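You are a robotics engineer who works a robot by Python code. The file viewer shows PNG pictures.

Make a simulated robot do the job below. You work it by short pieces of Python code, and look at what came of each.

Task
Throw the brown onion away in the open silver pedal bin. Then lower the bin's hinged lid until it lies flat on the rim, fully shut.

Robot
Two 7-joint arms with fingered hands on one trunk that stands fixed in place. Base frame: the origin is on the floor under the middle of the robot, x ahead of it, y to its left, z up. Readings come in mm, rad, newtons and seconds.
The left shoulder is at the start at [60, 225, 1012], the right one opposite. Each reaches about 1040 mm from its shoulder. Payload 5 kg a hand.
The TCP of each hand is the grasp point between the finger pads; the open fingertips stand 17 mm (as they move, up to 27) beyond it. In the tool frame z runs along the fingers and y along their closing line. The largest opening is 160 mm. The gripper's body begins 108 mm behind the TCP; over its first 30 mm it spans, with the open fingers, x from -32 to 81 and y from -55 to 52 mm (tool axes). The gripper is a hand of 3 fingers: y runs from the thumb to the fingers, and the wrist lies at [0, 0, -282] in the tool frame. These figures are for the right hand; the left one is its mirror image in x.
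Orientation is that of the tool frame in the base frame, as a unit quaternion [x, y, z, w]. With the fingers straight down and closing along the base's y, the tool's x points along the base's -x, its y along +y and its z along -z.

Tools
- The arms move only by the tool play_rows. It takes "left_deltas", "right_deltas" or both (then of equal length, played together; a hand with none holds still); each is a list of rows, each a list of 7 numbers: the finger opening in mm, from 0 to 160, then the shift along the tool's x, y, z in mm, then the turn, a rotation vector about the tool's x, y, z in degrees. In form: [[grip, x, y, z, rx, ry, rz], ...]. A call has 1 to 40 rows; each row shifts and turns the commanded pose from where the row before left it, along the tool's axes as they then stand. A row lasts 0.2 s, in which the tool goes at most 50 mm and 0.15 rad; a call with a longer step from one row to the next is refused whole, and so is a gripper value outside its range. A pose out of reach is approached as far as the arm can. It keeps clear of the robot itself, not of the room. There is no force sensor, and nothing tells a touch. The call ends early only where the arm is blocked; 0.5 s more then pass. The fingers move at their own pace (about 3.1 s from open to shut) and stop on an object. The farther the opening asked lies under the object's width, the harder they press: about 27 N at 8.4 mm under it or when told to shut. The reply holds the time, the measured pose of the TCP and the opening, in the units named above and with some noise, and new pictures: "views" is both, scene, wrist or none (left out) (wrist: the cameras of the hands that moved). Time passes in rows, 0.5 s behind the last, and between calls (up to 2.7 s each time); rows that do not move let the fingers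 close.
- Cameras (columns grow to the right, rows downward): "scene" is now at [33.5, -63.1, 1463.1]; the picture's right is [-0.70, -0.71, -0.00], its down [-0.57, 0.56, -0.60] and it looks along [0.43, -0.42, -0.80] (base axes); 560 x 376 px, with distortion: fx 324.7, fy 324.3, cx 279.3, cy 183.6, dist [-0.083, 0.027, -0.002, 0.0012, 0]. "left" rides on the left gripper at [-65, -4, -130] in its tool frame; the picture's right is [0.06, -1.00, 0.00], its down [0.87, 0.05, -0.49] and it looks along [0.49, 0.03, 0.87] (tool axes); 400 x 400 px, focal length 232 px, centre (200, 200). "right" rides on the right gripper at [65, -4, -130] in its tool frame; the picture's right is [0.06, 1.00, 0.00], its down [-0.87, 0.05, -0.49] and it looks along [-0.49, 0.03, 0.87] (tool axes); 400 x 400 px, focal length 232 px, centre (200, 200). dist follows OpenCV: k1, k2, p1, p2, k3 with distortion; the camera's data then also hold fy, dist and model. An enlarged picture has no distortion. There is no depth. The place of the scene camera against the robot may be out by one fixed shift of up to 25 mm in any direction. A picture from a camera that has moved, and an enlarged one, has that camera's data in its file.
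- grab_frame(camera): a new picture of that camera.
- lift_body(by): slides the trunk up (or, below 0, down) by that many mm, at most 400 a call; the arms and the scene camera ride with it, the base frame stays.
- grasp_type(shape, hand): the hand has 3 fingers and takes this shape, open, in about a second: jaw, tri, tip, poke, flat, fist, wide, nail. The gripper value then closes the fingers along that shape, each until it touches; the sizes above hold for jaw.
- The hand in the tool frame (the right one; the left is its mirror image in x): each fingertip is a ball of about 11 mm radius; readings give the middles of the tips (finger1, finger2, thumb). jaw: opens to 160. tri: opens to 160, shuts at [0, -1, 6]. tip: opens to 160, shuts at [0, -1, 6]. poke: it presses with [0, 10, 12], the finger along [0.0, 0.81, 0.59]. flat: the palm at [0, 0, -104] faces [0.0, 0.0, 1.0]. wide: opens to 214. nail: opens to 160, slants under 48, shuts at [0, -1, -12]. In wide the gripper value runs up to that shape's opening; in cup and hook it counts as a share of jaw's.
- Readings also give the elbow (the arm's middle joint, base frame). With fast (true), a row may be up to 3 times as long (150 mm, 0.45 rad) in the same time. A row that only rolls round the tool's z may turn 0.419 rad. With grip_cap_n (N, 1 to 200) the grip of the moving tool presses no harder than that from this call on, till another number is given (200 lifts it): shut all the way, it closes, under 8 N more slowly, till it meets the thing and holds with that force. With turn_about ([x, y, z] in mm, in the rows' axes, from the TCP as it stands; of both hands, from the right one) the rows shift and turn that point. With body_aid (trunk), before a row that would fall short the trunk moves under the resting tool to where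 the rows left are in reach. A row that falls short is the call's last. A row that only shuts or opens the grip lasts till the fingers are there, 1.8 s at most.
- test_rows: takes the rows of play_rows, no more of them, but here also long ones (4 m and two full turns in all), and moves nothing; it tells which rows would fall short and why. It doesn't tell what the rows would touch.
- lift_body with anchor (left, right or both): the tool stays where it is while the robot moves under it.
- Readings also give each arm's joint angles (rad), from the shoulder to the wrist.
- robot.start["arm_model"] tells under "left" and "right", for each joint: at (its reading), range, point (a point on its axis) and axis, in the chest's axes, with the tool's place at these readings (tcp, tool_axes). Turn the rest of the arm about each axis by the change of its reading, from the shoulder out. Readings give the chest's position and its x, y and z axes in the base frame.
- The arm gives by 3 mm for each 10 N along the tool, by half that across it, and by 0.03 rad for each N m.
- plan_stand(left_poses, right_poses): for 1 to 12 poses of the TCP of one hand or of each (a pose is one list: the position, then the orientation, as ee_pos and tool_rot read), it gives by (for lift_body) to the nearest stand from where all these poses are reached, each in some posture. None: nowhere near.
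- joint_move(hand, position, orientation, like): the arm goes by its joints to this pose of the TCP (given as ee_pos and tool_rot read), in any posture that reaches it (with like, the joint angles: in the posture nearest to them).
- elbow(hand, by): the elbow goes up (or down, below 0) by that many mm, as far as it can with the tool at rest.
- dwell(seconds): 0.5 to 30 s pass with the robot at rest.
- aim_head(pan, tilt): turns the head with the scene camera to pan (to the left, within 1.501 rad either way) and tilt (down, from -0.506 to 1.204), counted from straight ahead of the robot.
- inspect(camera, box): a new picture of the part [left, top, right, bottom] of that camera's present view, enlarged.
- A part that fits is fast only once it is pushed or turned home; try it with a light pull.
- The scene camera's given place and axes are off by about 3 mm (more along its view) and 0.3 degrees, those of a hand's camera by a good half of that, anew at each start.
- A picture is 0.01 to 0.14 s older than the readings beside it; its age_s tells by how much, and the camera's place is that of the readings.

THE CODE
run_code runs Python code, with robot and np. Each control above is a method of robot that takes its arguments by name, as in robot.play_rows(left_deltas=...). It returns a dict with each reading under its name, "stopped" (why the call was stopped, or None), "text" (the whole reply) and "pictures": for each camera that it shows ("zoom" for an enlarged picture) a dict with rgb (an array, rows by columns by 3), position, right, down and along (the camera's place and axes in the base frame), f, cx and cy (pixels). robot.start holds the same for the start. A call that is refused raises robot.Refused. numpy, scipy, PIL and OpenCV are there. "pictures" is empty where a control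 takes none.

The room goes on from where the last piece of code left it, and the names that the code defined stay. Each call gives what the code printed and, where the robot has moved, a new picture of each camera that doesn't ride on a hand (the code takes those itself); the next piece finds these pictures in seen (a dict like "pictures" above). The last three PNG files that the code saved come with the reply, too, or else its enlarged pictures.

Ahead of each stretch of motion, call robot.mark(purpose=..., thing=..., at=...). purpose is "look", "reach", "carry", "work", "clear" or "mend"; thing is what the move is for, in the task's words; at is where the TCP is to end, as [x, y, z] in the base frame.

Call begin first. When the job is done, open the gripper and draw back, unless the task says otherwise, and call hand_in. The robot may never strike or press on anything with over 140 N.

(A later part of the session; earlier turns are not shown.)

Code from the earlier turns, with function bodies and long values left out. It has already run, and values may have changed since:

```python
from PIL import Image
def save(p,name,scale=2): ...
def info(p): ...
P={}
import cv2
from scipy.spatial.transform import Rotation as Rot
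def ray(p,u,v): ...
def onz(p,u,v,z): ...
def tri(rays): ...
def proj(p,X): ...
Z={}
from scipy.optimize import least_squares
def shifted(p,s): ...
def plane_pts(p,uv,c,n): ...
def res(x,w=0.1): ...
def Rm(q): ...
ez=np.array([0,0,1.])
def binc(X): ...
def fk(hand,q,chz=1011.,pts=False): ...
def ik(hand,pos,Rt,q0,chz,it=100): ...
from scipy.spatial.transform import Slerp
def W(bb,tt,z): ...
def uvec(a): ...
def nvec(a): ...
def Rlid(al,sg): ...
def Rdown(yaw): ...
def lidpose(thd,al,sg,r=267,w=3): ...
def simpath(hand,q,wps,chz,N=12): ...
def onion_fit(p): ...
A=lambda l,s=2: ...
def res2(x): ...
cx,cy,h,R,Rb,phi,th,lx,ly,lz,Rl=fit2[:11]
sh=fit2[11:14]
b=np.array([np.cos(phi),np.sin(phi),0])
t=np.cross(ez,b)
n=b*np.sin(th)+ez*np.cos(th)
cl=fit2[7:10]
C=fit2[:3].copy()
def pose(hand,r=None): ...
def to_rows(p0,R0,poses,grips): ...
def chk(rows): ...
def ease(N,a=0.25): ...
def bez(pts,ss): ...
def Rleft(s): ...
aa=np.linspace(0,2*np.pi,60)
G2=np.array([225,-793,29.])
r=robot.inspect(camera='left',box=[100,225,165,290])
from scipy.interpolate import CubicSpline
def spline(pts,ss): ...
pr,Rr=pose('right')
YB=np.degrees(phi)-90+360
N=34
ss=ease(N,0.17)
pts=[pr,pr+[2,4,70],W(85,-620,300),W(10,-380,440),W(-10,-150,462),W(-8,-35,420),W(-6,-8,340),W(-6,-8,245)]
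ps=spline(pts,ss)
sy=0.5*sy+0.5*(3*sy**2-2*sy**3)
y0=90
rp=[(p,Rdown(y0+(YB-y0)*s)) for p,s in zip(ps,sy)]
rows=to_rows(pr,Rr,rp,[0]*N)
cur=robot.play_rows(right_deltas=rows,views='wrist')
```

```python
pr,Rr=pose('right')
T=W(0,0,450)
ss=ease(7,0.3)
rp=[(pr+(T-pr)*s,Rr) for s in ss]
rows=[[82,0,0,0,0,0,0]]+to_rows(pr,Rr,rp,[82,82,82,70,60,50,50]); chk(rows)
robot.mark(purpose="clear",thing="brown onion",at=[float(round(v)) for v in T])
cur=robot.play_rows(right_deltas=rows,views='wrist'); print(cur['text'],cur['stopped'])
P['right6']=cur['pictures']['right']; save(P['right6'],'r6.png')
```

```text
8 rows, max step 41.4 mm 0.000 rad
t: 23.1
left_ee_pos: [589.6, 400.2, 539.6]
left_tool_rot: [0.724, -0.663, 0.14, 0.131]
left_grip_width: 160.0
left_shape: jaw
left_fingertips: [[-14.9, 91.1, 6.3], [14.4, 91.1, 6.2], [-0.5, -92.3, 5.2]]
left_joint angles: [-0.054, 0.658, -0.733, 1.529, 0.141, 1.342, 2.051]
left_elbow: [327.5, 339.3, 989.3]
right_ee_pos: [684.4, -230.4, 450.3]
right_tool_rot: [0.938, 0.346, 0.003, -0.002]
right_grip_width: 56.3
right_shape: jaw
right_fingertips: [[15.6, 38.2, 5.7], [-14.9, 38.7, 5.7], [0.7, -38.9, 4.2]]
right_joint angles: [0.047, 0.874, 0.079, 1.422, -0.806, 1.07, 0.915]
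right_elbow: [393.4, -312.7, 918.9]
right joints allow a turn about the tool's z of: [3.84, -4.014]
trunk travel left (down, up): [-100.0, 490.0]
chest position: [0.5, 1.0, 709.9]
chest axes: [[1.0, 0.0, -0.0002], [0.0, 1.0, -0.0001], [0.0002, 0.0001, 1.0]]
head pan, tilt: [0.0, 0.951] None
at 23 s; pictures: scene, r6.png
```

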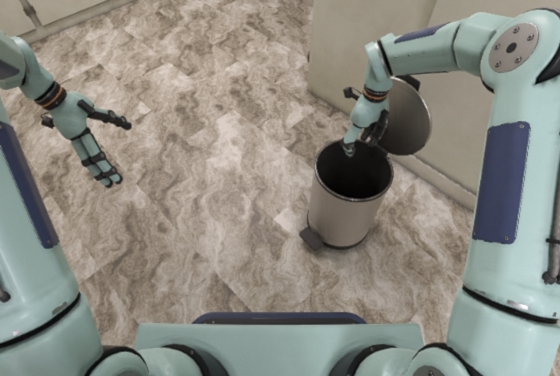

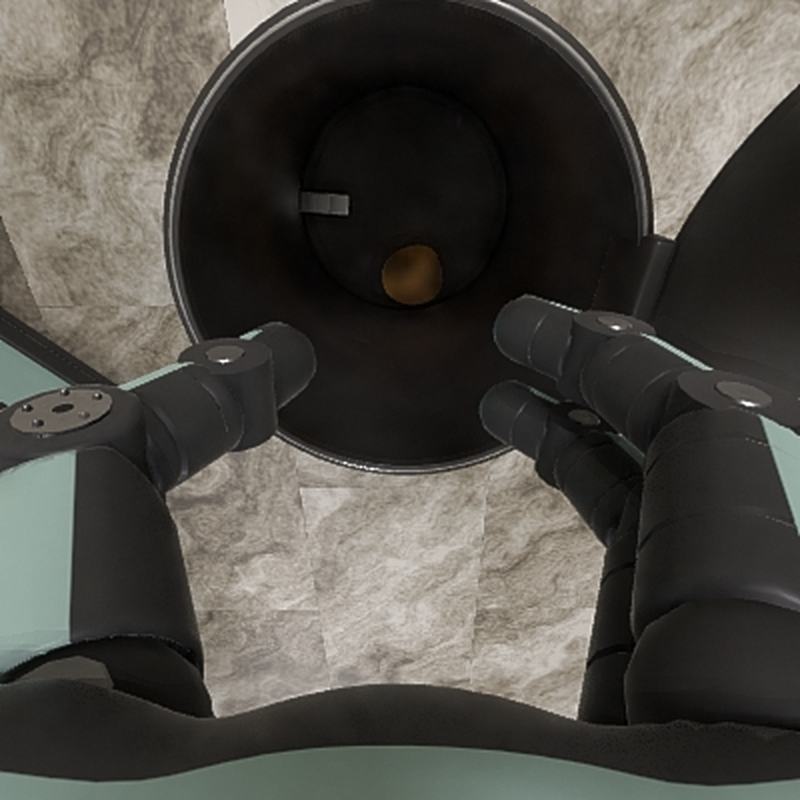

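```python
pr,Rr=pose('right')
T=W(136,0,665); RT=Rlid(82,1)
N=10; ss=ease(N,0.3)
ps=spline([pr,W(12,0,560),W(55,0,648),W(100,0,670),T],ss)
sl=Slerp([0,1],Rot.from_matrix([Rr,RT]))
rp=[(p,sl(min(s,1)).as_matrix()) for p,s in zip(ps,ss)]
rows=to_rows(pr,Rr,rp,[44]*N); chk(rows); print(binc(np.array(ps)).round(0).T)
tx=robot.test_rows(right_deltas=rows)['text']; print(tx); assert 'every row is in reach' in tx
robot.mark(purpose="reach",thing="bin's hinged lid",at=[float(round(v)) for v in T])
cur=robot.play_rows(right_deltas=rows,views='wrist'); print(cur['text'],cur['stopped'])
P['right7']=cur['pictures']['right']; save(P['right7'],'r7.png')
print(binc(pose('right')[0]))
```

```text
10 rows, max step 42.5 mm 0.020 rad
[[ -1.   1.   4.  11.  23.  43.  74. 108. 129. 136.]
 [  1.   0.   0.   0.  -0.  -0.   0.  -0.  -0.  -0.]
 [457. 479. 514. 556. 596. 634. 662. 670. 667. 665.]]
every row is in reach
right fingertips at the last pose, as now bent (base frame): [[809.0, -355.0, 664.0], [786.0, -374.0, 664.0], [749.0, -308.0, 655.0]]
t: 25.7
left_ee_pos: [589.6, 400.2, 539.6]
left_tool_rot: [0.724, -0.663, 0.141, 0.13]
left_grip_width: 160.0
left_shape: jaw
left_fingertips: [[-14.9, 91.1, 6.3], [14.4, 91.1, 6.2], [-0.5, -92.3, 5.2]]
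left_joint angles: [-0.052, 0.661, -0.731, 1.531, 0.145, 1.337, 2.049]
left_elbow: [331.1, 338.3, 988.9]
right_ee_pos: [773.2, -335.3, 665.9]
right_tool_rot: [0.936, 0.346, 0.023, 0.062]
right_grip_width: 45.0
right_shape: jaw
right_fingertips: [[15.4, 32.5, 5.7], [-15.6, 33.3, 6.1], [-0.2, -34.6, 5.0]]
right_joint angles: [-0.012, 0.881, -0.024, 0.742, -0.965, 1.726, 0.356]
right_elbow: [395.8, -296.3, 926.2]
right joints allow a turn about the tool's z of: [2.793, -3.316]
trunk travel left (down, up): [-100.0, 490.0]
chest position: [-1.0, 1.2, 712.6]
chest axes: [[1.0, 0.0, -0.0001], [0.0, 1.0, -0.0001], [0.0001, 0.0001, 1.0]]
head pan, tilt: [0.0, 0.951] None
[[136.34   0.57 665.9 ]]
at 26 s; pictures: scene, r7.png
```

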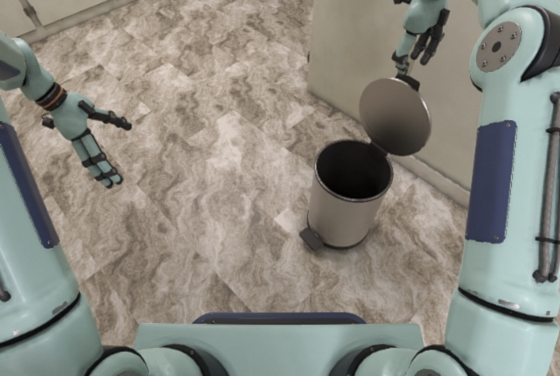

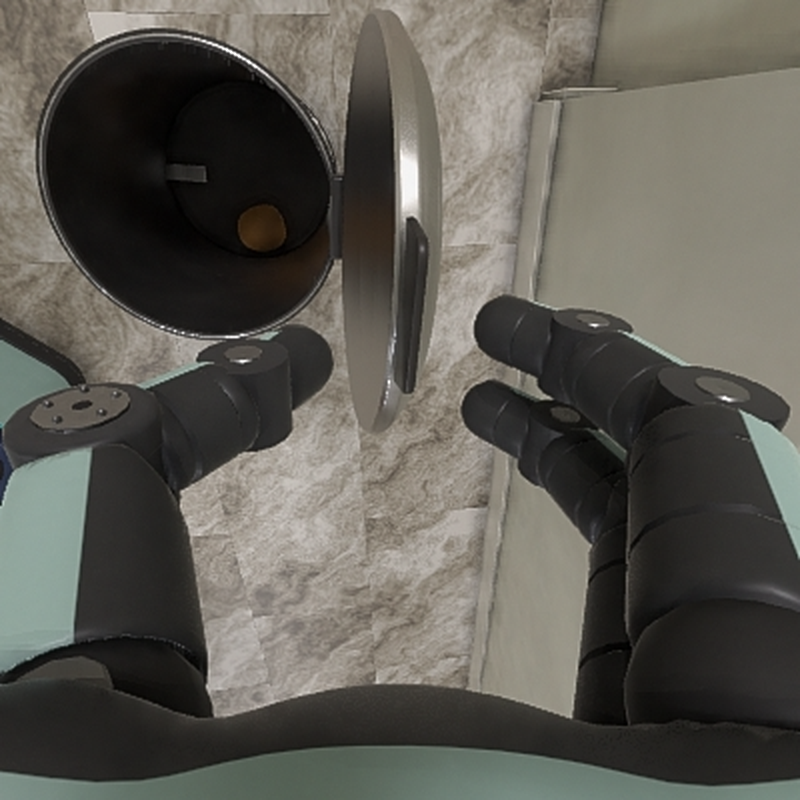

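```python
for nm,c,box in [('r7a','right',[145,100,265,220]),('r7b','right',[140,70,210,140]),('s7','scene',[350,30,450,130])]:
    r=robot.inspect(camera=c,box=box); Z[nm]=r['pictures']['zoom']
    im=Z[nm]['rgb'].astype(float)/255; im=(im**0.65*255).astype(np.uint8); save({'rgb':im},nm+'.png',2)
print(binc(np.array(P['right7']['position'])))
```

```text
[[115.17  64.81 793.1 ]]
at 26 s; pictures: r7a.png, r7b.png, s7.png
```

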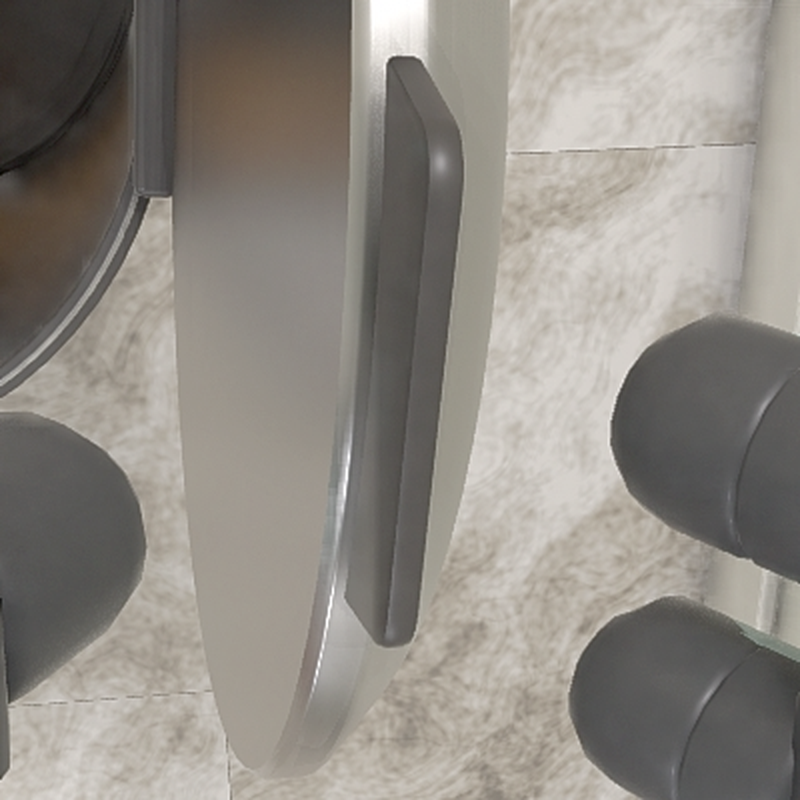

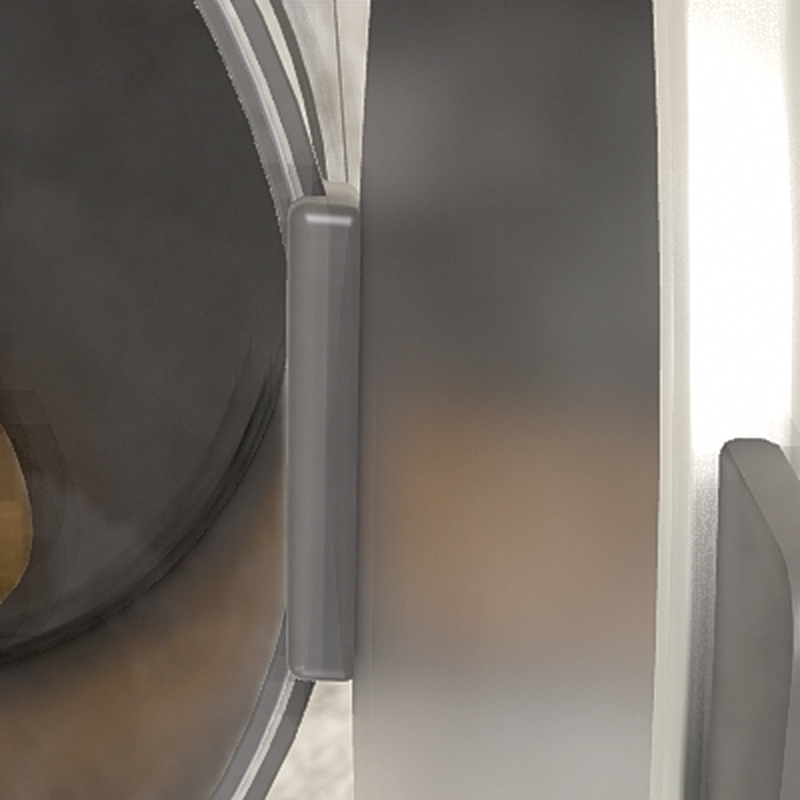

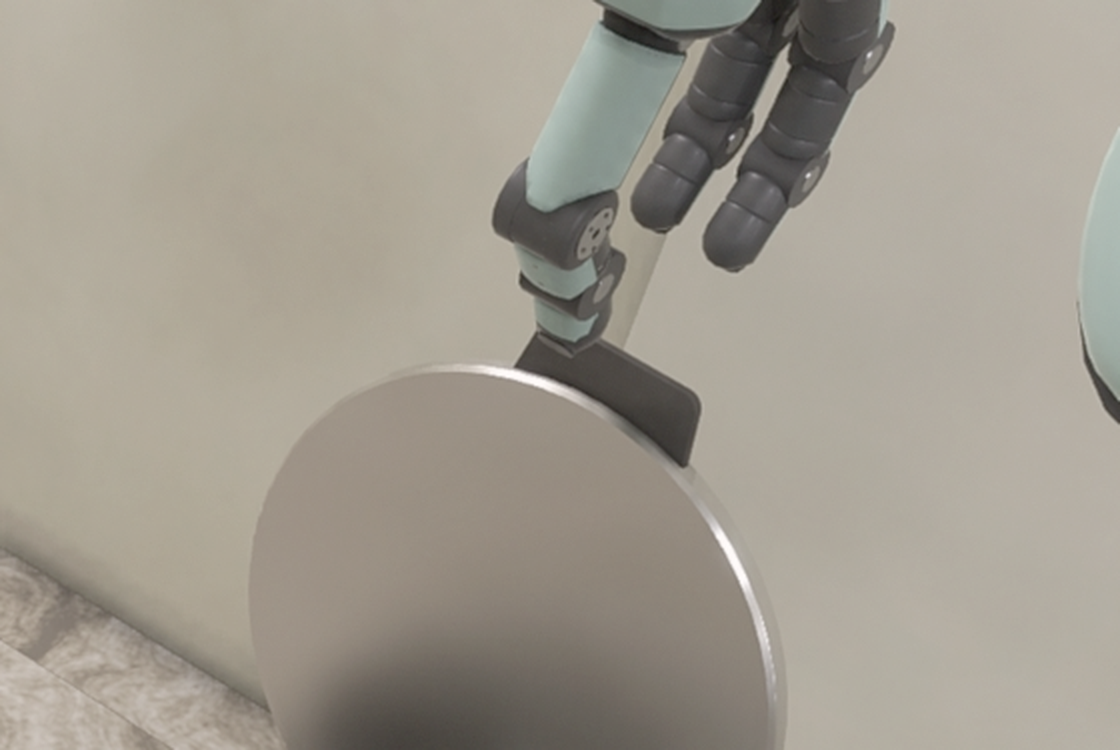

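```python
p=Z['r7a']; S7=shifted(Z['s7'],sh); S2=shifted(Z['s2b'],sh)
def T2(*a):
    x,e=tri([ray(p_,u/2,v/2) for p_,u,v in a]); return np.r_[binc(x)[0],max(e)]
print('root +t',T2((p,387,66),(S7,514,368),(S2,572,124)))
print('root -t',T2((p,346,598),(S7,688,465),(S2,744,222)))
print('top -t',T2((p,387,640),(S7,698,400),(S2,753,155)))
print('top +t',T2((p,430,150),(S2,606,76)))
for z in (616,620,624):
    print(z,binc(np.array([onz(p,u/2,v/2,z) for u,v in [(430,165),(464,165),(410,400),(441,400),(388,630),(415,630)]]))[:,:2].T)
print('lid edge',binc(np.array([onz(p,u/2,v/2,597) for u,v in [(343,290),(340,350)]])))
rim6=A([(165,220),(175,150),(205,85),(245,35),(300,2),(540,10),(590,55),(630,120),(650,185),(180,315),(290,441),(350,467),(410,473),(470,462)])
rim7=A([(38,165),(50,105),(85,55),(130,32),(175,28),(230,42),(280,78),(315,125),(55,240),(95,295),(150,328),(210,339),(270,326),(315,288)])
lid7=A([(375,12),(357,45),(347,110),(343,290),(347,365),(358,412),(372,432),(388,400),(394,330),(397,200),(394,110),(387,40)])
def rr(x):
    c=x[:3]; r=[]
    for p_,uv in [(P['right6'],rim6),(P['right7'],rim7)]:
        r+=list(np.linalg.norm(plane_pts(p_,uv,c,ez)-c,axis=1)-x[3])
    r.append(x[3]-123.5); return r
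f=least_squares(rr,np.r_[C,R]); print(binc(f.x[:3]),f.x[3],np.sqrt(np.mean(f.fun**2)))
print('hinge block',binc(np.array([onz(Z['r7b'],u/2,v/2,360) for u,v in [(290,205),(360,205),(288,675),(353,675)]])))
im=cv2.resize(P['right7']['rgb'],None,fx=2,fy=2,interpolation=cv2.INTER_CUBIC)
for X in [C+R*(np.cos(a)*b+np.sin(a)*t) for a in aa]+[cl+Rl*(np.cos(a)*np.cross(t,n)+np.sin(a)*t) for a in aa]:
    u,v=proj(P['right7'],X)[0]*2; cv2.circle(im,(int(u),int(v)),1,(255,0,0),-1)
Image.fromarray(im).save('ov.png')
```

```text
root +t [145.17  38.59 591.69   3.34]
root -t [145.82 -37.34 592.12   1.03]
top -t [147.39 -30.53 616.29   1.76]
top +t [147.49  32.48 615.42   2.36]
616 [[148.99 152.9  149.   152.85 148.68 152.31]
 [ 29.    29.16   1.11   1.18 -30.77 -30.79]]
620 [[148.23 152.05 148.23 151.99 147.92 151.47]
 [ 29.81  29.96   2.55   2.62 -28.61 -28.63]]
624 [[147.46 151.2  147.47 151.14 147.17 150.63]
 [ 30.62  30.77   3.99   4.05 -26.46 -26.47]]
lid edge [[142.59   9.02 597.  ]
 [142.68   1.01 597.  ]]
[[  2.68   0.93 341.44]] 123.04670519907947 1.9081903251407366
hinge block [[117.63  33.97 360.  ]
 [127.8   34.57 360.  ]
 [116.93 -33.57 360.  ]
 [127.18 -33.19 360.  ]]
at 26 s; pictures: ov.png
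```

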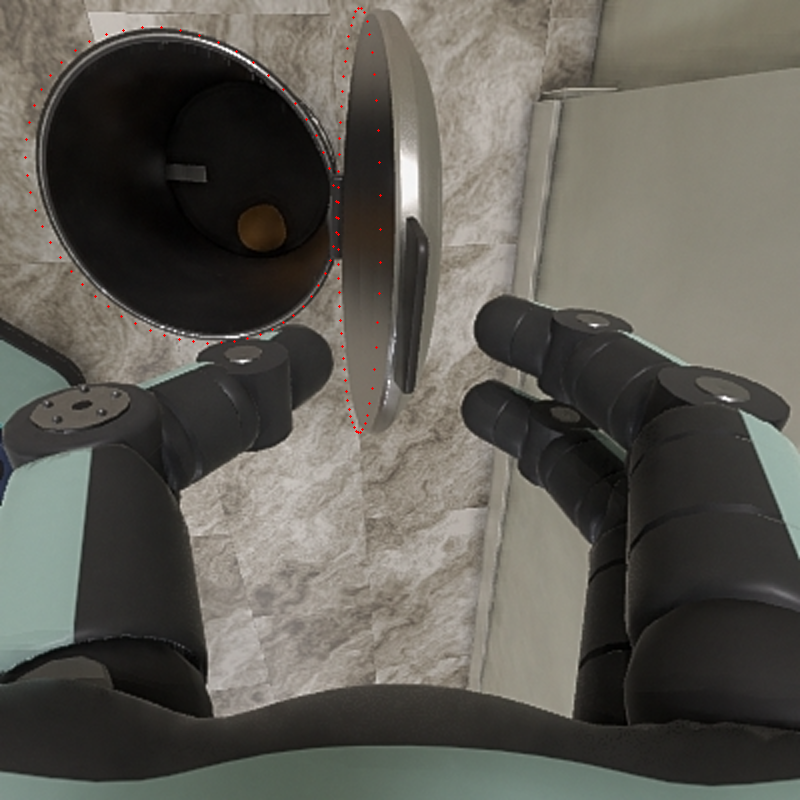

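```python
HB,HZ=126.7,347.4; TH0=94.
def lidpose2(thd,al,r=262,w=4.7):
    mid=W(HB,1,HZ)+r*uvec(thd)+w*nvec(thd); Rt=Rlid(al,1); return mid-Rt@np.array([0,-0.6,5.4]),Rt
pr,Rr=pose('right')
T,RT=lidpose2(TH0,82); print(binc(T))
ss=ease(5,0.35); sl=Slerp([0,1],Rot.from_matrix([Rr,RT]))
ps=bez([pr,T+25*uvec(TH0),T],ss)
rp=[(p,sl(min(s,1)).as_matrix()) for p,s in zip(ps,ss)]
rows=to_rows(pr,Rr,rp,[36,32,28,26,24])+[[0,0,0,0,0,0,0]]; chk(rows)
robot.mark(purpose="reach",thing="bin's hinged lid",at=[float(round(v)) for v in T])
cur=robot.play_rows(right_deltas=rows,grip_cap_n=8,views='wrist'); print(cur['text'],cur['stopped'])
print(binc(pose('right')[0]))
save(cur['pictures']['right'],'r8.png')
def zoom(c,box,nm,g=0.65,s=2):
    r=robot.inspect(camera=c,box=box); Z[nm]=r['pictures']['zoom']
    im=Z[nm]['rgb'].astype(float)/255; im=(im**g*255).astype(np.uint8); save({'rgb':im},nm+'.png',s)
zoom('right',[135,120,265,250],'r8a'); zoom('scene',[370,45,440,115],'s8')
```

```text
[[149.51   1.   613.86]]
6 rows, max step 16.5 mm 0.003 rad
t: 28.8
left_ee_pos: [589.6, 400.2, 539.6]
left_tool_rot: [0.724, -0.663, 0.14, 0.131]
left_grip_width: 160.0
left_shape: jaw
left_fingertips: [[-14.9, 91.1, 6.3], [14.4, 91.1, 6.2], [-0.5, -92.3, 5.2]]
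left_joint angles: [-0.051, 0.661, -0.731, 1.531, 0.145, 1.337, 2.049]
left_elbow: [331.1, 338.3, 988.9]
right_ee_pos: [783.5, -345.6, 613.5]
right_tool_rot: [0.937, 0.342, 0.024, 0.069]
right_grip_width: 2.6
right_shape: jaw
right_fingertips: [[14.5, 9.9, 6.5], [-14.8, 10.3, 6.2], [0.1, -13.9, 3.7]]
right_joint angles: [0.026, 0.911, -0.014, 0.813, -0.929, 1.58, 0.445]
right_elbow: [398.8, -304.4, 912.2]
right joints allow a turn about the tool's z of: [2.618, -3.491]
trunk travel left (down, up): [-100.0, 490.0]
chest position: [-0.9, 1.2, 712.6]
chest axes: [[1.0, 0.0, -0.0001], [0.0, 1.0, 0.0], [0.0001, 0.0, 1.0]]
head pan, tilt: [0.0, 0.951] None
[[150.86   1.77 613.5 ]]
at 29 s; pictures: scene, r8.png, r8a.png, s8.png
```

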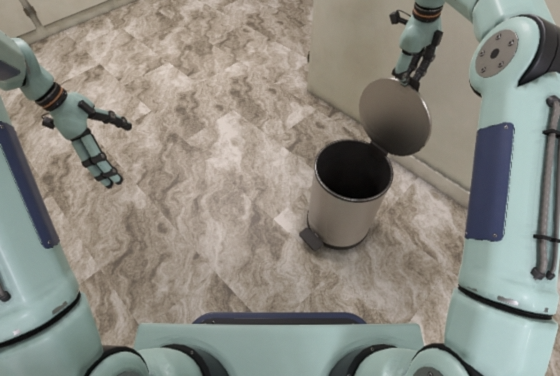

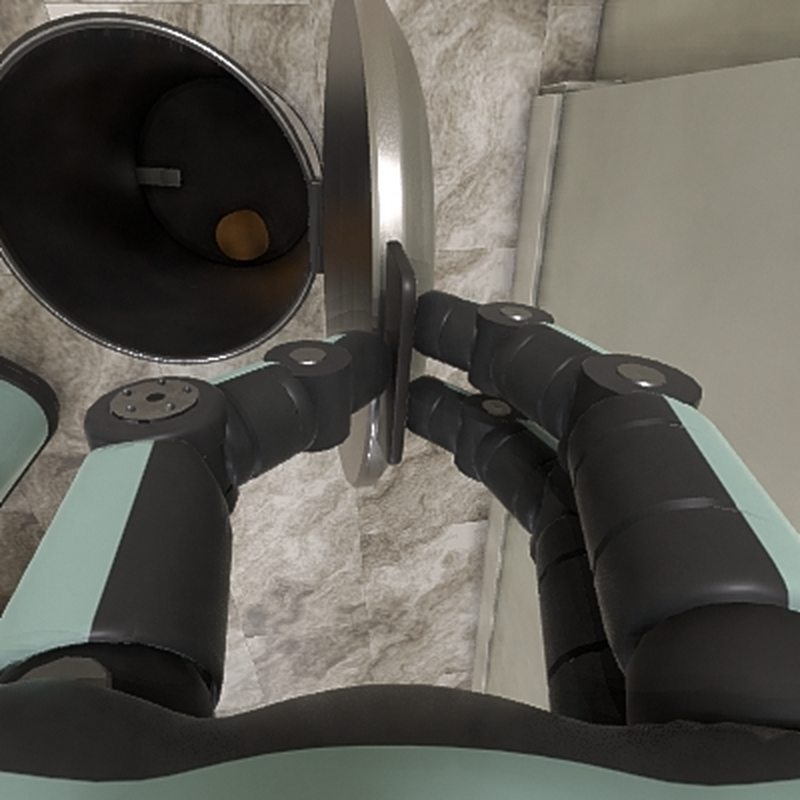

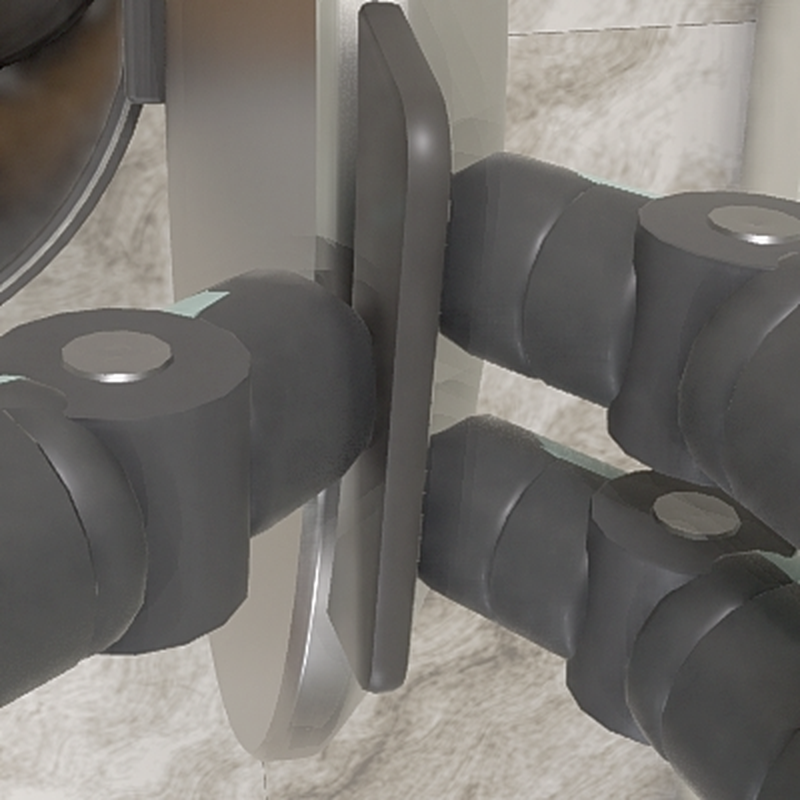

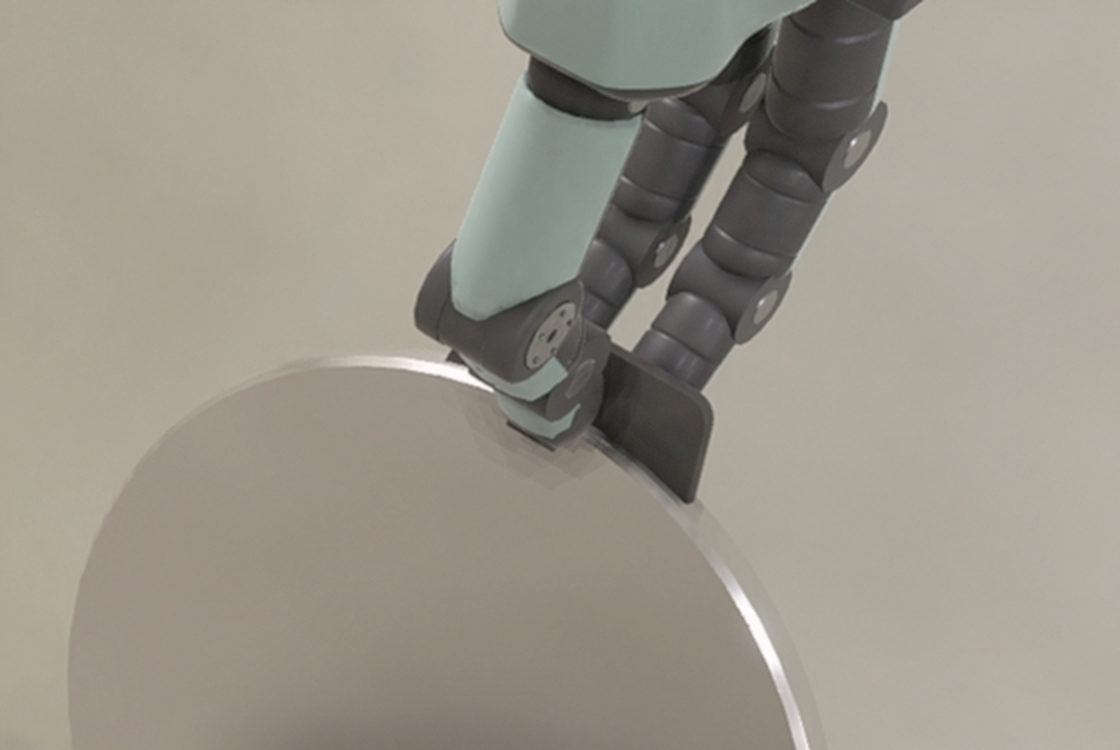

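```python
print('near corner',T2((Z['r7a'],440,157),(Z['r8a'],423,141)))
print('root near',T2((Z['r7a'],400,57),(Z['r8a'],377,3)))
print('far tip',T2((Z['r7a'],398,646),(Z['r8a'],383,692)))
def tipsB():
    pr,Rr=pose('right'); return binc(pr+np.array(cur['right_fingertips'])@Rr.T)
tb=tipsB(); print(tb, np.hypot(tb[:,0]-HB,tb[:,2]-HZ))
alf=lambda thd: 10+72*thd/TH0
pr,Rr=lidpose2(TH0,82)
N=16; ss=ease(N,0.25); ths=TH0+(12-TH0)*ss
rp=[lidpose2(a,alf(a)) for a in ths]
rows=to_rows(pr,Rr,rp,[0]*N); chk(rows)
rp2=[lidpose2(a,alf(a)) for a in (8,4,0)]
rows2=to_rows(*rp[-1],rp2,[0]*3)
print(robot.test_rows(right_deltas=rows+rows2)['text'])
```

```text
near corner [153.27  26.79 600.22   0.1 ]
root near [153.34  33.03 563.09   0.12]
far tip [152.17 -38.88 605.7    0.08]
[[161.65  16.22 608.48]
 [161.9  -13.08 608.9 ]
 [137.65   1.9  607.81]] [263.41 263.86 260.64]
16 rows, max step 31.7 mm 0.091 rad
every row is in reach
right fingertips at the last pose, as now bent (base frame): [[612.0, -122.0, 360.0], [589.0, -142.0, 360.0], [597.0, -127.0, 337.0]]
at 29 s; pictures: scene
```

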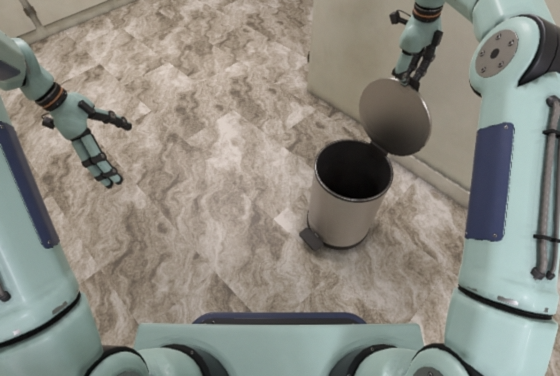

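```python
robot.mark(purpose="work",thing="bin's hinged lid",at=[float(round(v)) for v in rp[-1][0]])
cur=robot.play_rows(right_deltas=rows,views='wrist'); print(cur['text'],cur['stopped'])
print(binc(pose('right')[0]),binc(rp[-1][0])); tb=tipsB(); print(tb, np.hypot(tb[:,0]-HB,tb[:,2]-HZ))
P['right9']=cur['pictures']['right']; save(P['right9'],'r9.png')
zoom('right',[135,120,265,250],'r9a'); zoom('left',[155,235,275,355],'l9')
```

```text
t: 32.6
left_ee_pos: [589.7, 400.3, 539.5]
left_tool_rot: [0.724, -0.663, 0.14, 0.131]
left_grip_width: 160.0
left_shape: jaw
left_fingertips: [[-14.9, 91.1, 6.3], [14.4, 91.1, 6.2], [-0.5, -92.3, 5.2]]
left_joint angles: [-0.052, 0.66, -0.731, 1.531, 0.143, 1.339, 2.049]
left_elbow: [333.2, 340.2, 989.3]
right_ee_pos: [601.4, -130.2, 405.9]
right_tool_rot: [0.763, 0.282, 0.201, 0.546]
right_grip_width: 2.0
right_shape: jaw
right_fingertips: [[15.1, 9.1, 6.0], [-15.4, 9.5, 6.0], [-0.1, -14.2, 4.6]]
right_joint angles: [-0.803, 1.393, -0.318, 1.845, -1.922, 1.417, 2.578]
right_elbow: [348.0, 25.9, 839.0]
right joints allow a turn about the tool's z of: [1.047, -5.585]
trunk travel left (down, up): [-100.0, 490.0]
chest position: [0.1, 0.5, 712.2]
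chest axes: [[1.0, -0.0001, -0.0003], [0.0001, 1.0, -0.0002], [0.0003, 0.0002, 1.0]]
head pan, tilt: [0.0, 0.951] None
[[-131.2    2.2  405.9]] [[-133.5     1.    408.81]]
[[-122.64   17.34  412.55]
 [-122.39  -13.16  412.97]
 [-131.43    2.08  390.98]] [257.71 257.58 261.79]
at 33 s; pictures: scene, r9.png, r9a.png, l9.png
```

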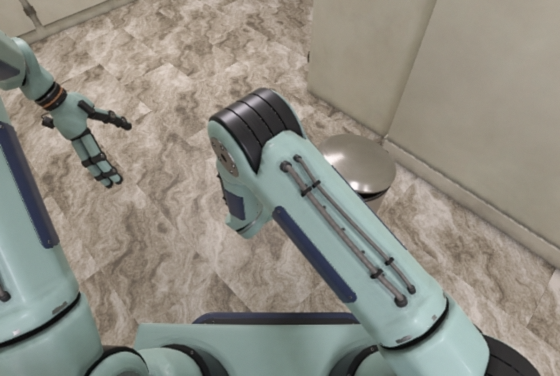

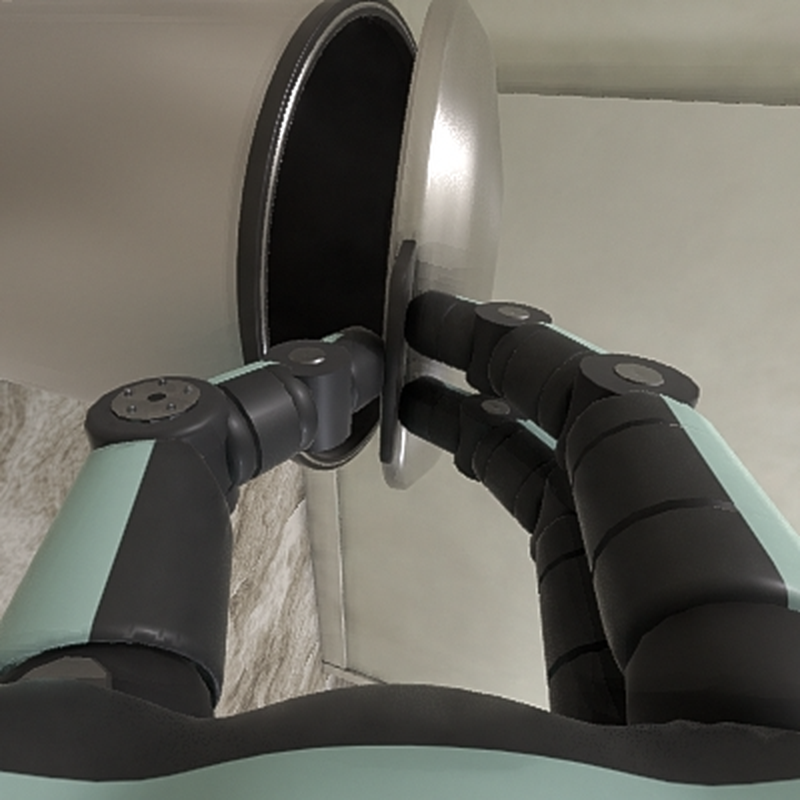

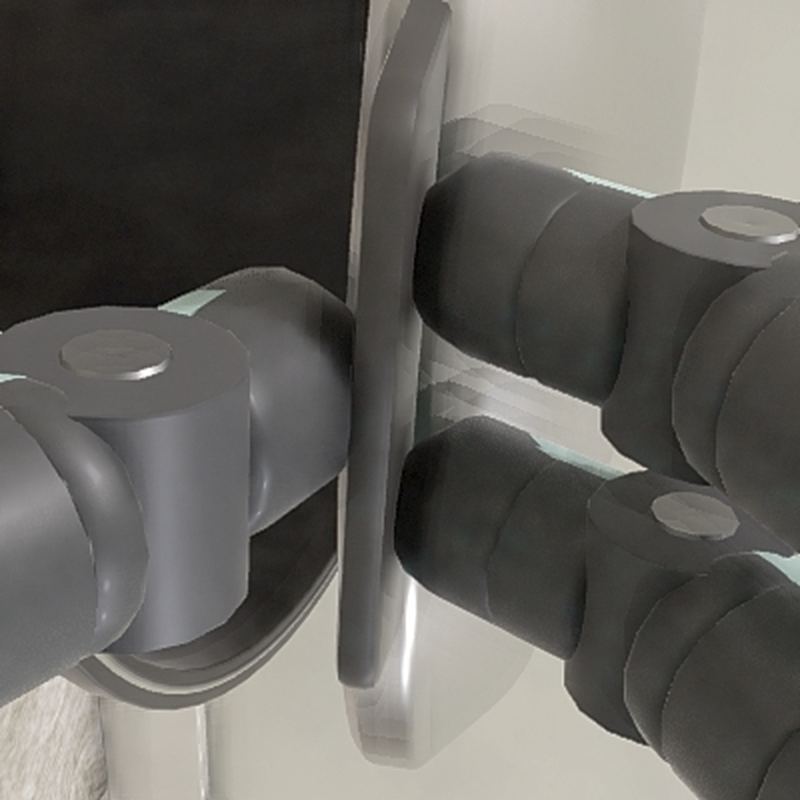

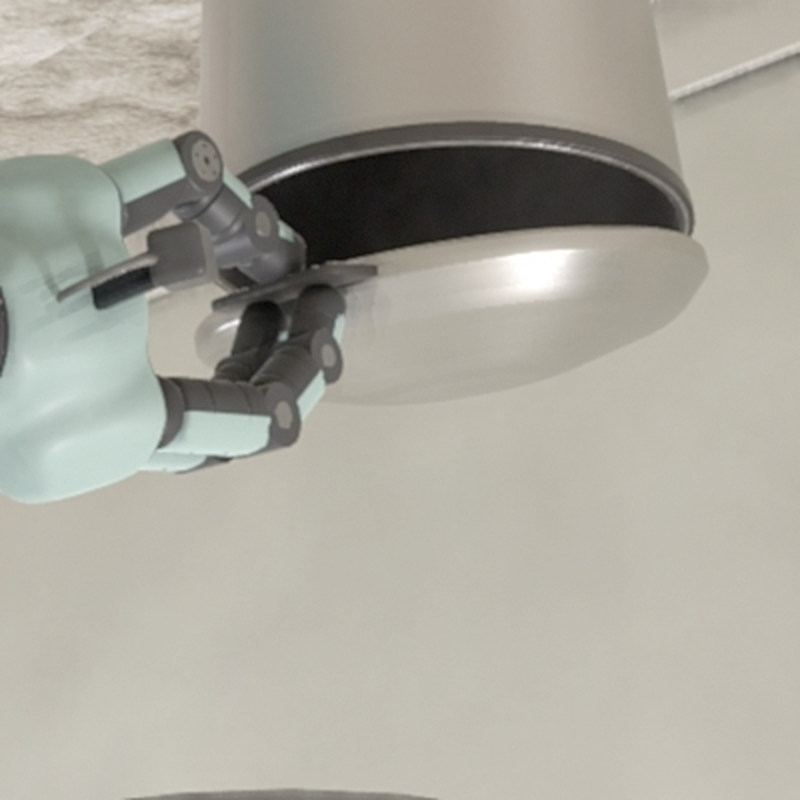

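```python
# front of the rim from the right and left hand cameras
fr=A([(325,0),(292,35),(265,100),(247,170),(238,250),(239,310),(247,355)])   # lower edge of the black bead, right cam
fl=A([(250,168),(320,142),(400,126),(480,121),(560,128),(630,150),(675,180)])
for z in (334,337,340):
    for p_,uv in ((P['right9'],fr),(Z['l9'],fl)):
        X=binc(np.array([onz(p_,u,v,z) for u,v in uv])); print(z,np.hypot(X[:,0]-2,X[:,1]-1))
ims=[]
for p_ in (P['right9'],Z['l9']):
    im=cv2.resize(p_['rgb'],None,fx=2,fy=2,interpolation=cv2.INTER_CUBIC)
    for z,col in ((345,(255,0,0)),(337,(0,255,0))):
        for a in np.linspace(0,2*np.pi,90):
            u,v=proj(p_,W(2+123*np.cos(a),1+123*np.sin(a),z))[0]*2; cv2.circle(im,(int(u),int(v)),1,col,-1)
    ims.append(im)
Image.fromarray(np.hstack(ims)).save('ov.png')
```

```text
334 [118.64 116.46 113.73 113.19 113.23 113.42 112.45]
334 [118.47 114.96 113.96 113.98 113.75 112.88 116.05]
337 [119.47 118.77 117.13 117.14 117.36 117.4  116.11]
337 [122.4  120.48 120.21 120.22 119.22 116.63 117.3 ]
340 [120.61 121.27 120.61 121.11 121.49 121.39 119.82]
340 [126.56 126.09 126.48 126.46 124.8  120.65 118.98]
at 33 s; pictures: ov.png
```

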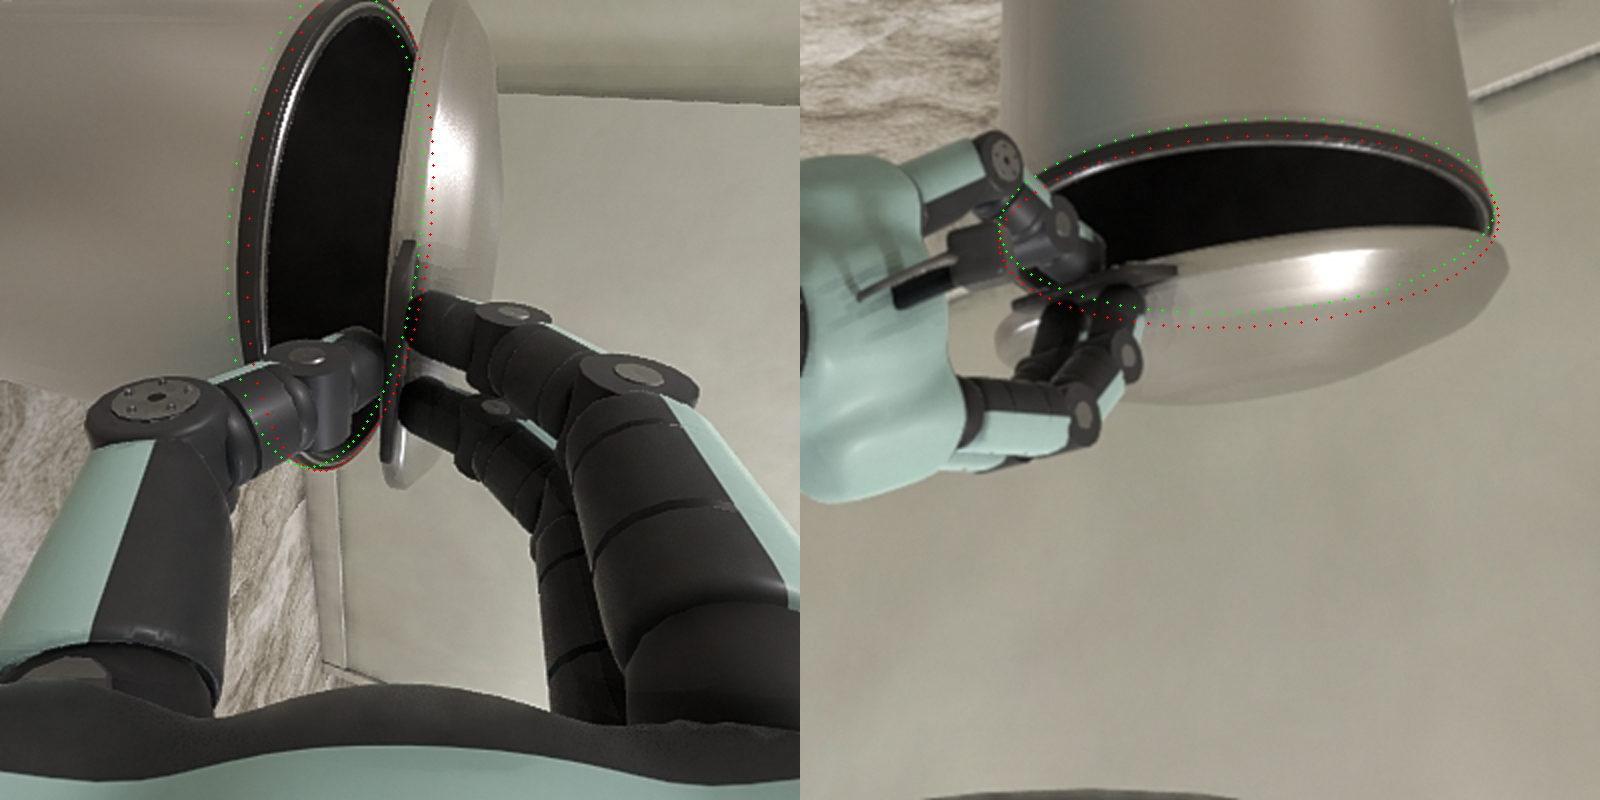

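```python
pr,Rr=pose('right')
ths=[9.5,6.8,4.2,2.2,0.8,0.2]
rp=[]
for i,a in enumerate(ths):
    rp.append(lidpose2(a,alf(a),r=260+2*(i+1)/len(ths)))
rows=to_rows(pr,Rr,rp,[0]*len(ths)); chk(rows); print(np.round(rows,1))
robot.mark(purpose="work",thing="bin's hinged lid",at=[float(round(v)) for v in rp[-1][0]])
cur=robot.play_rows(right_deltas=rows,views='wrist'); print(cur['text'],cur['stopped'])
print(binc(pose('right')[0]),binc(rp[-1][0])); tb=tipsB(); print(tb, np.hypot(tb[:,0]-HB,tb[:,2]-HZ))
P['right10']=cur['pictures']['right']; save(P['right10'],'r10.png')
zoom('right',[135,70,265,200],'r10a'); zoom('left',[155,215,275,335],'l10')
```

```text
6 rows, max step 12.5 mm 0.036 rad
[[  0.   -1.2  -9.2  -0.1  -1.6  -0.2   0.1]
 [  0.    0.  -12.4   1.4  -2.1  -0.   -0. ]
 [  0.   -0.  -11.9   1.4  -2.    0.    0. ]
 [  0.    0.   -9.2   1.1  -1.5  -0.   -0. ]
 [  0.   -0.   -6.5   0.7  -1.1   0.   -0. ]
 [  0.   -0.   -2.8   0.1  -0.5  -0.    0. ]]
t: 34.0
left_ee_pos: [589.6, 400.3, 539.4]
left_tool_rot: [0.724, -0.663, 0.14, 0.131]
left_grip_width: 160.0
left_shape: jaw
left_fingertips: [[-14.9, 91.1, 6.3], [14.4, 91.1, 6.2], [-0.5, -92.3, 5.2]]
left_joint angles: [-0.052, 0.66, -0.731, 1.531, 0.143, 1.339, 2.049]
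left_elbow: [333.2, 340.2, 989.3]
right_ee_pos: [595.3, -126.0, 355.9]
right_tool_rot: [0.718, 0.26, 0.222, 0.606]
right_grip_width: 1.8
right_shape: jaw
right_fingertips: [[14.6, 9.7, 6.0], [-14.8, 10.2, 6.3], [-0.1, -14.2, 4.6]]
right_joint angles: [-0.834, 1.641, -0.358, 1.672, -1.897, 1.541, 2.588]
right_elbow: [336.9, 65.4, 747.1]
right joints allow a turn about the tool's z of: [0.873, -5.585]
trunk travel left (down, up): [-100.0, 490.0]
chest position: [0.1, 0.6, 712.3]
chest axes: [[1.0, -0.0001, -0.0002], [0.0001, 1.0, -0.0003], [0.0002, 0.0003, 1.0]]
head pan, tilt: [0.0, 0.951] None
[[-138.35    0.26  355.9 ]] [[-140.49    1.    354.56]]
[[-130.74   14.79  364.52]
 [-130.52  -14.61  364.85]
 [-136.18    0.21  341.13]] [258.01 257.81 262.95]
at 34 s; pictures: scene, r10.png, r10a.png, l10.png
```

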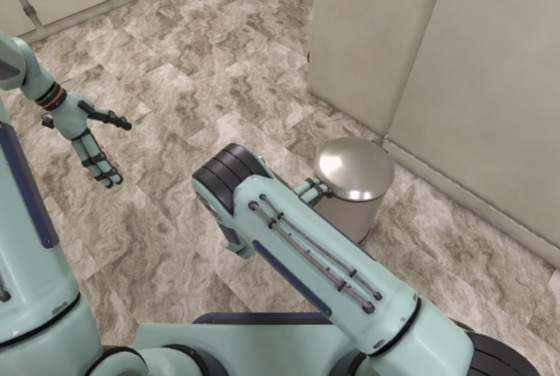

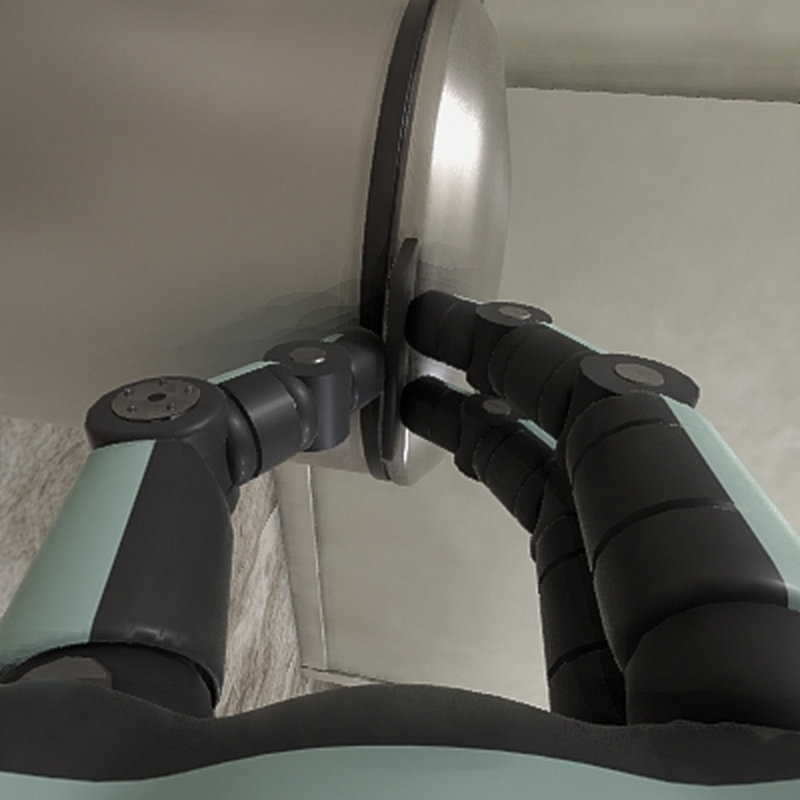

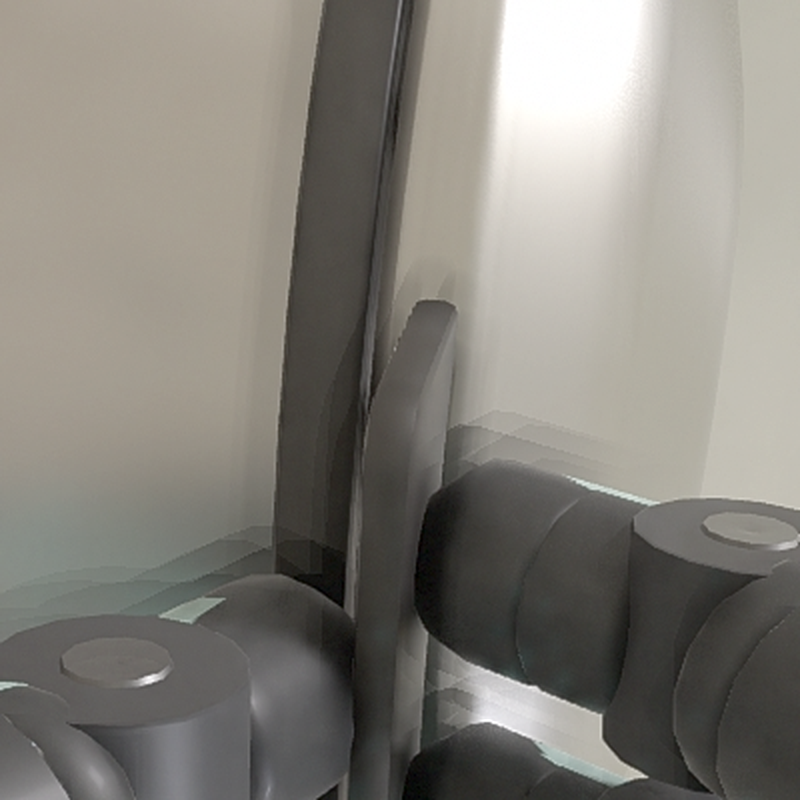

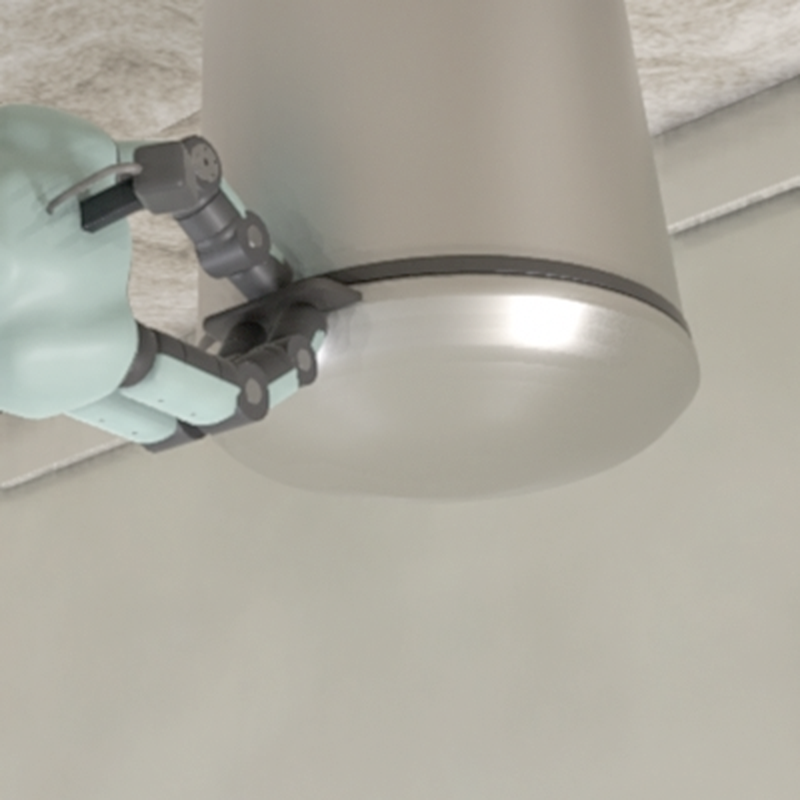

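```python
pr,Rr=pose('right')
T=W(-235,0,420); RT=Rlid(24,1)
N=7; ss=ease(N,0.3); sl=Slerp([0,1],Rot.from_matrix([Rr,RT]))
ps=bez([pr,pr-70*b+4*ez,T],ss)
rp=[(p,sl(min(s,1)**1.5).as_matrix()) for p,s in zip(ps,ss)]
rows=[[30,0,0,0,0,0,0]]+to_rows(pr,Rr,rp,[42,54,66,78,90,100,100]); chk(rows); print(binc(np.array(ps)).round(0).T)
tx=robot.test_rows(right_deltas=rows)['text']; print(tx); assert 'every row is in reach' in tx
robot.mark(purpose="clear",thing="bin's hinged lid",at=[float(round(v)) for v in T])
cur=robot.play_rows(right_deltas=rows,views='wrist'); print(cur['text'],cur['stopped'])
P['right11']=cur['pictures']['right']; save(P['right11'],'r11.png')
zoom('left',[160,160,290,300],'l11'); zoom('scene',[290,120,420,260],'s11',g=0.9)
```

```text
8 rows, max step 25.0 mm 0.064 rad
[[-144. -162. -186. -207. -223. -232. -235.]
 [   0.    0.    0.    0.    0.    0.   -0.]
 [ 356.  359.  367.  381.  399.  415.  420.]]
every row is in reach
right fingertips at the last pose, as now bent (base frame): [[549.0, -49.0, 427.0], [526.0, -68.0, 427.0], [531.0, -51.0, 405.0]]
t: 37.1
left_ee_pos: [589.6, 400.2, 539.5]
left_tool_rot: [0.724, -0.663, 0.14, 0.131]
left_grip_width: 160.0
left_shape: jaw
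left_fingertips: [[-14.9, 91.1, 6.3], [14.4, 91.1, 6.2], [-0.5, -92.3, 5.2]]
left_joint angles: [-0.052, 0.661, -0.731, 1.531, 0.143, 1.339, 2.049]
left_elbow: [333.2, 340.2, 989.3]
right_ee_pos: [531.3, -52.3, 420.4]
right_tool_rot: [0.788, 0.291, 0.183, 0.511]
right_grip_width: 87.4
right_shape: jaw
right_fingertips: [[15.1, 53.9, 7.9], [-14.8, 53.7, 6.1], [0.1, -56.0, 4.9]]
right_joint angles: [-0.909, 1.328, -0.168, 1.876, -1.778, 1.484, 2.501]
right_elbow: [309.2, 45.0, 873.8]
right joints allow a turn about the tool's z of: [0.524, -5.411]
trunk travel left (down, up): [-100.0, 490.0]
chest position: [-0.0, 0.5, 712.2]
chest axes: [[1.0, 0.0, -0.0001], [0.0, 1.0, -0.0002], [0.0001, 0.0002, 1.0]]
head pan, tilt: [0.0, 0.951] None
at 37 s; pictures: scene, r11.png, l11.png, s11.png
```

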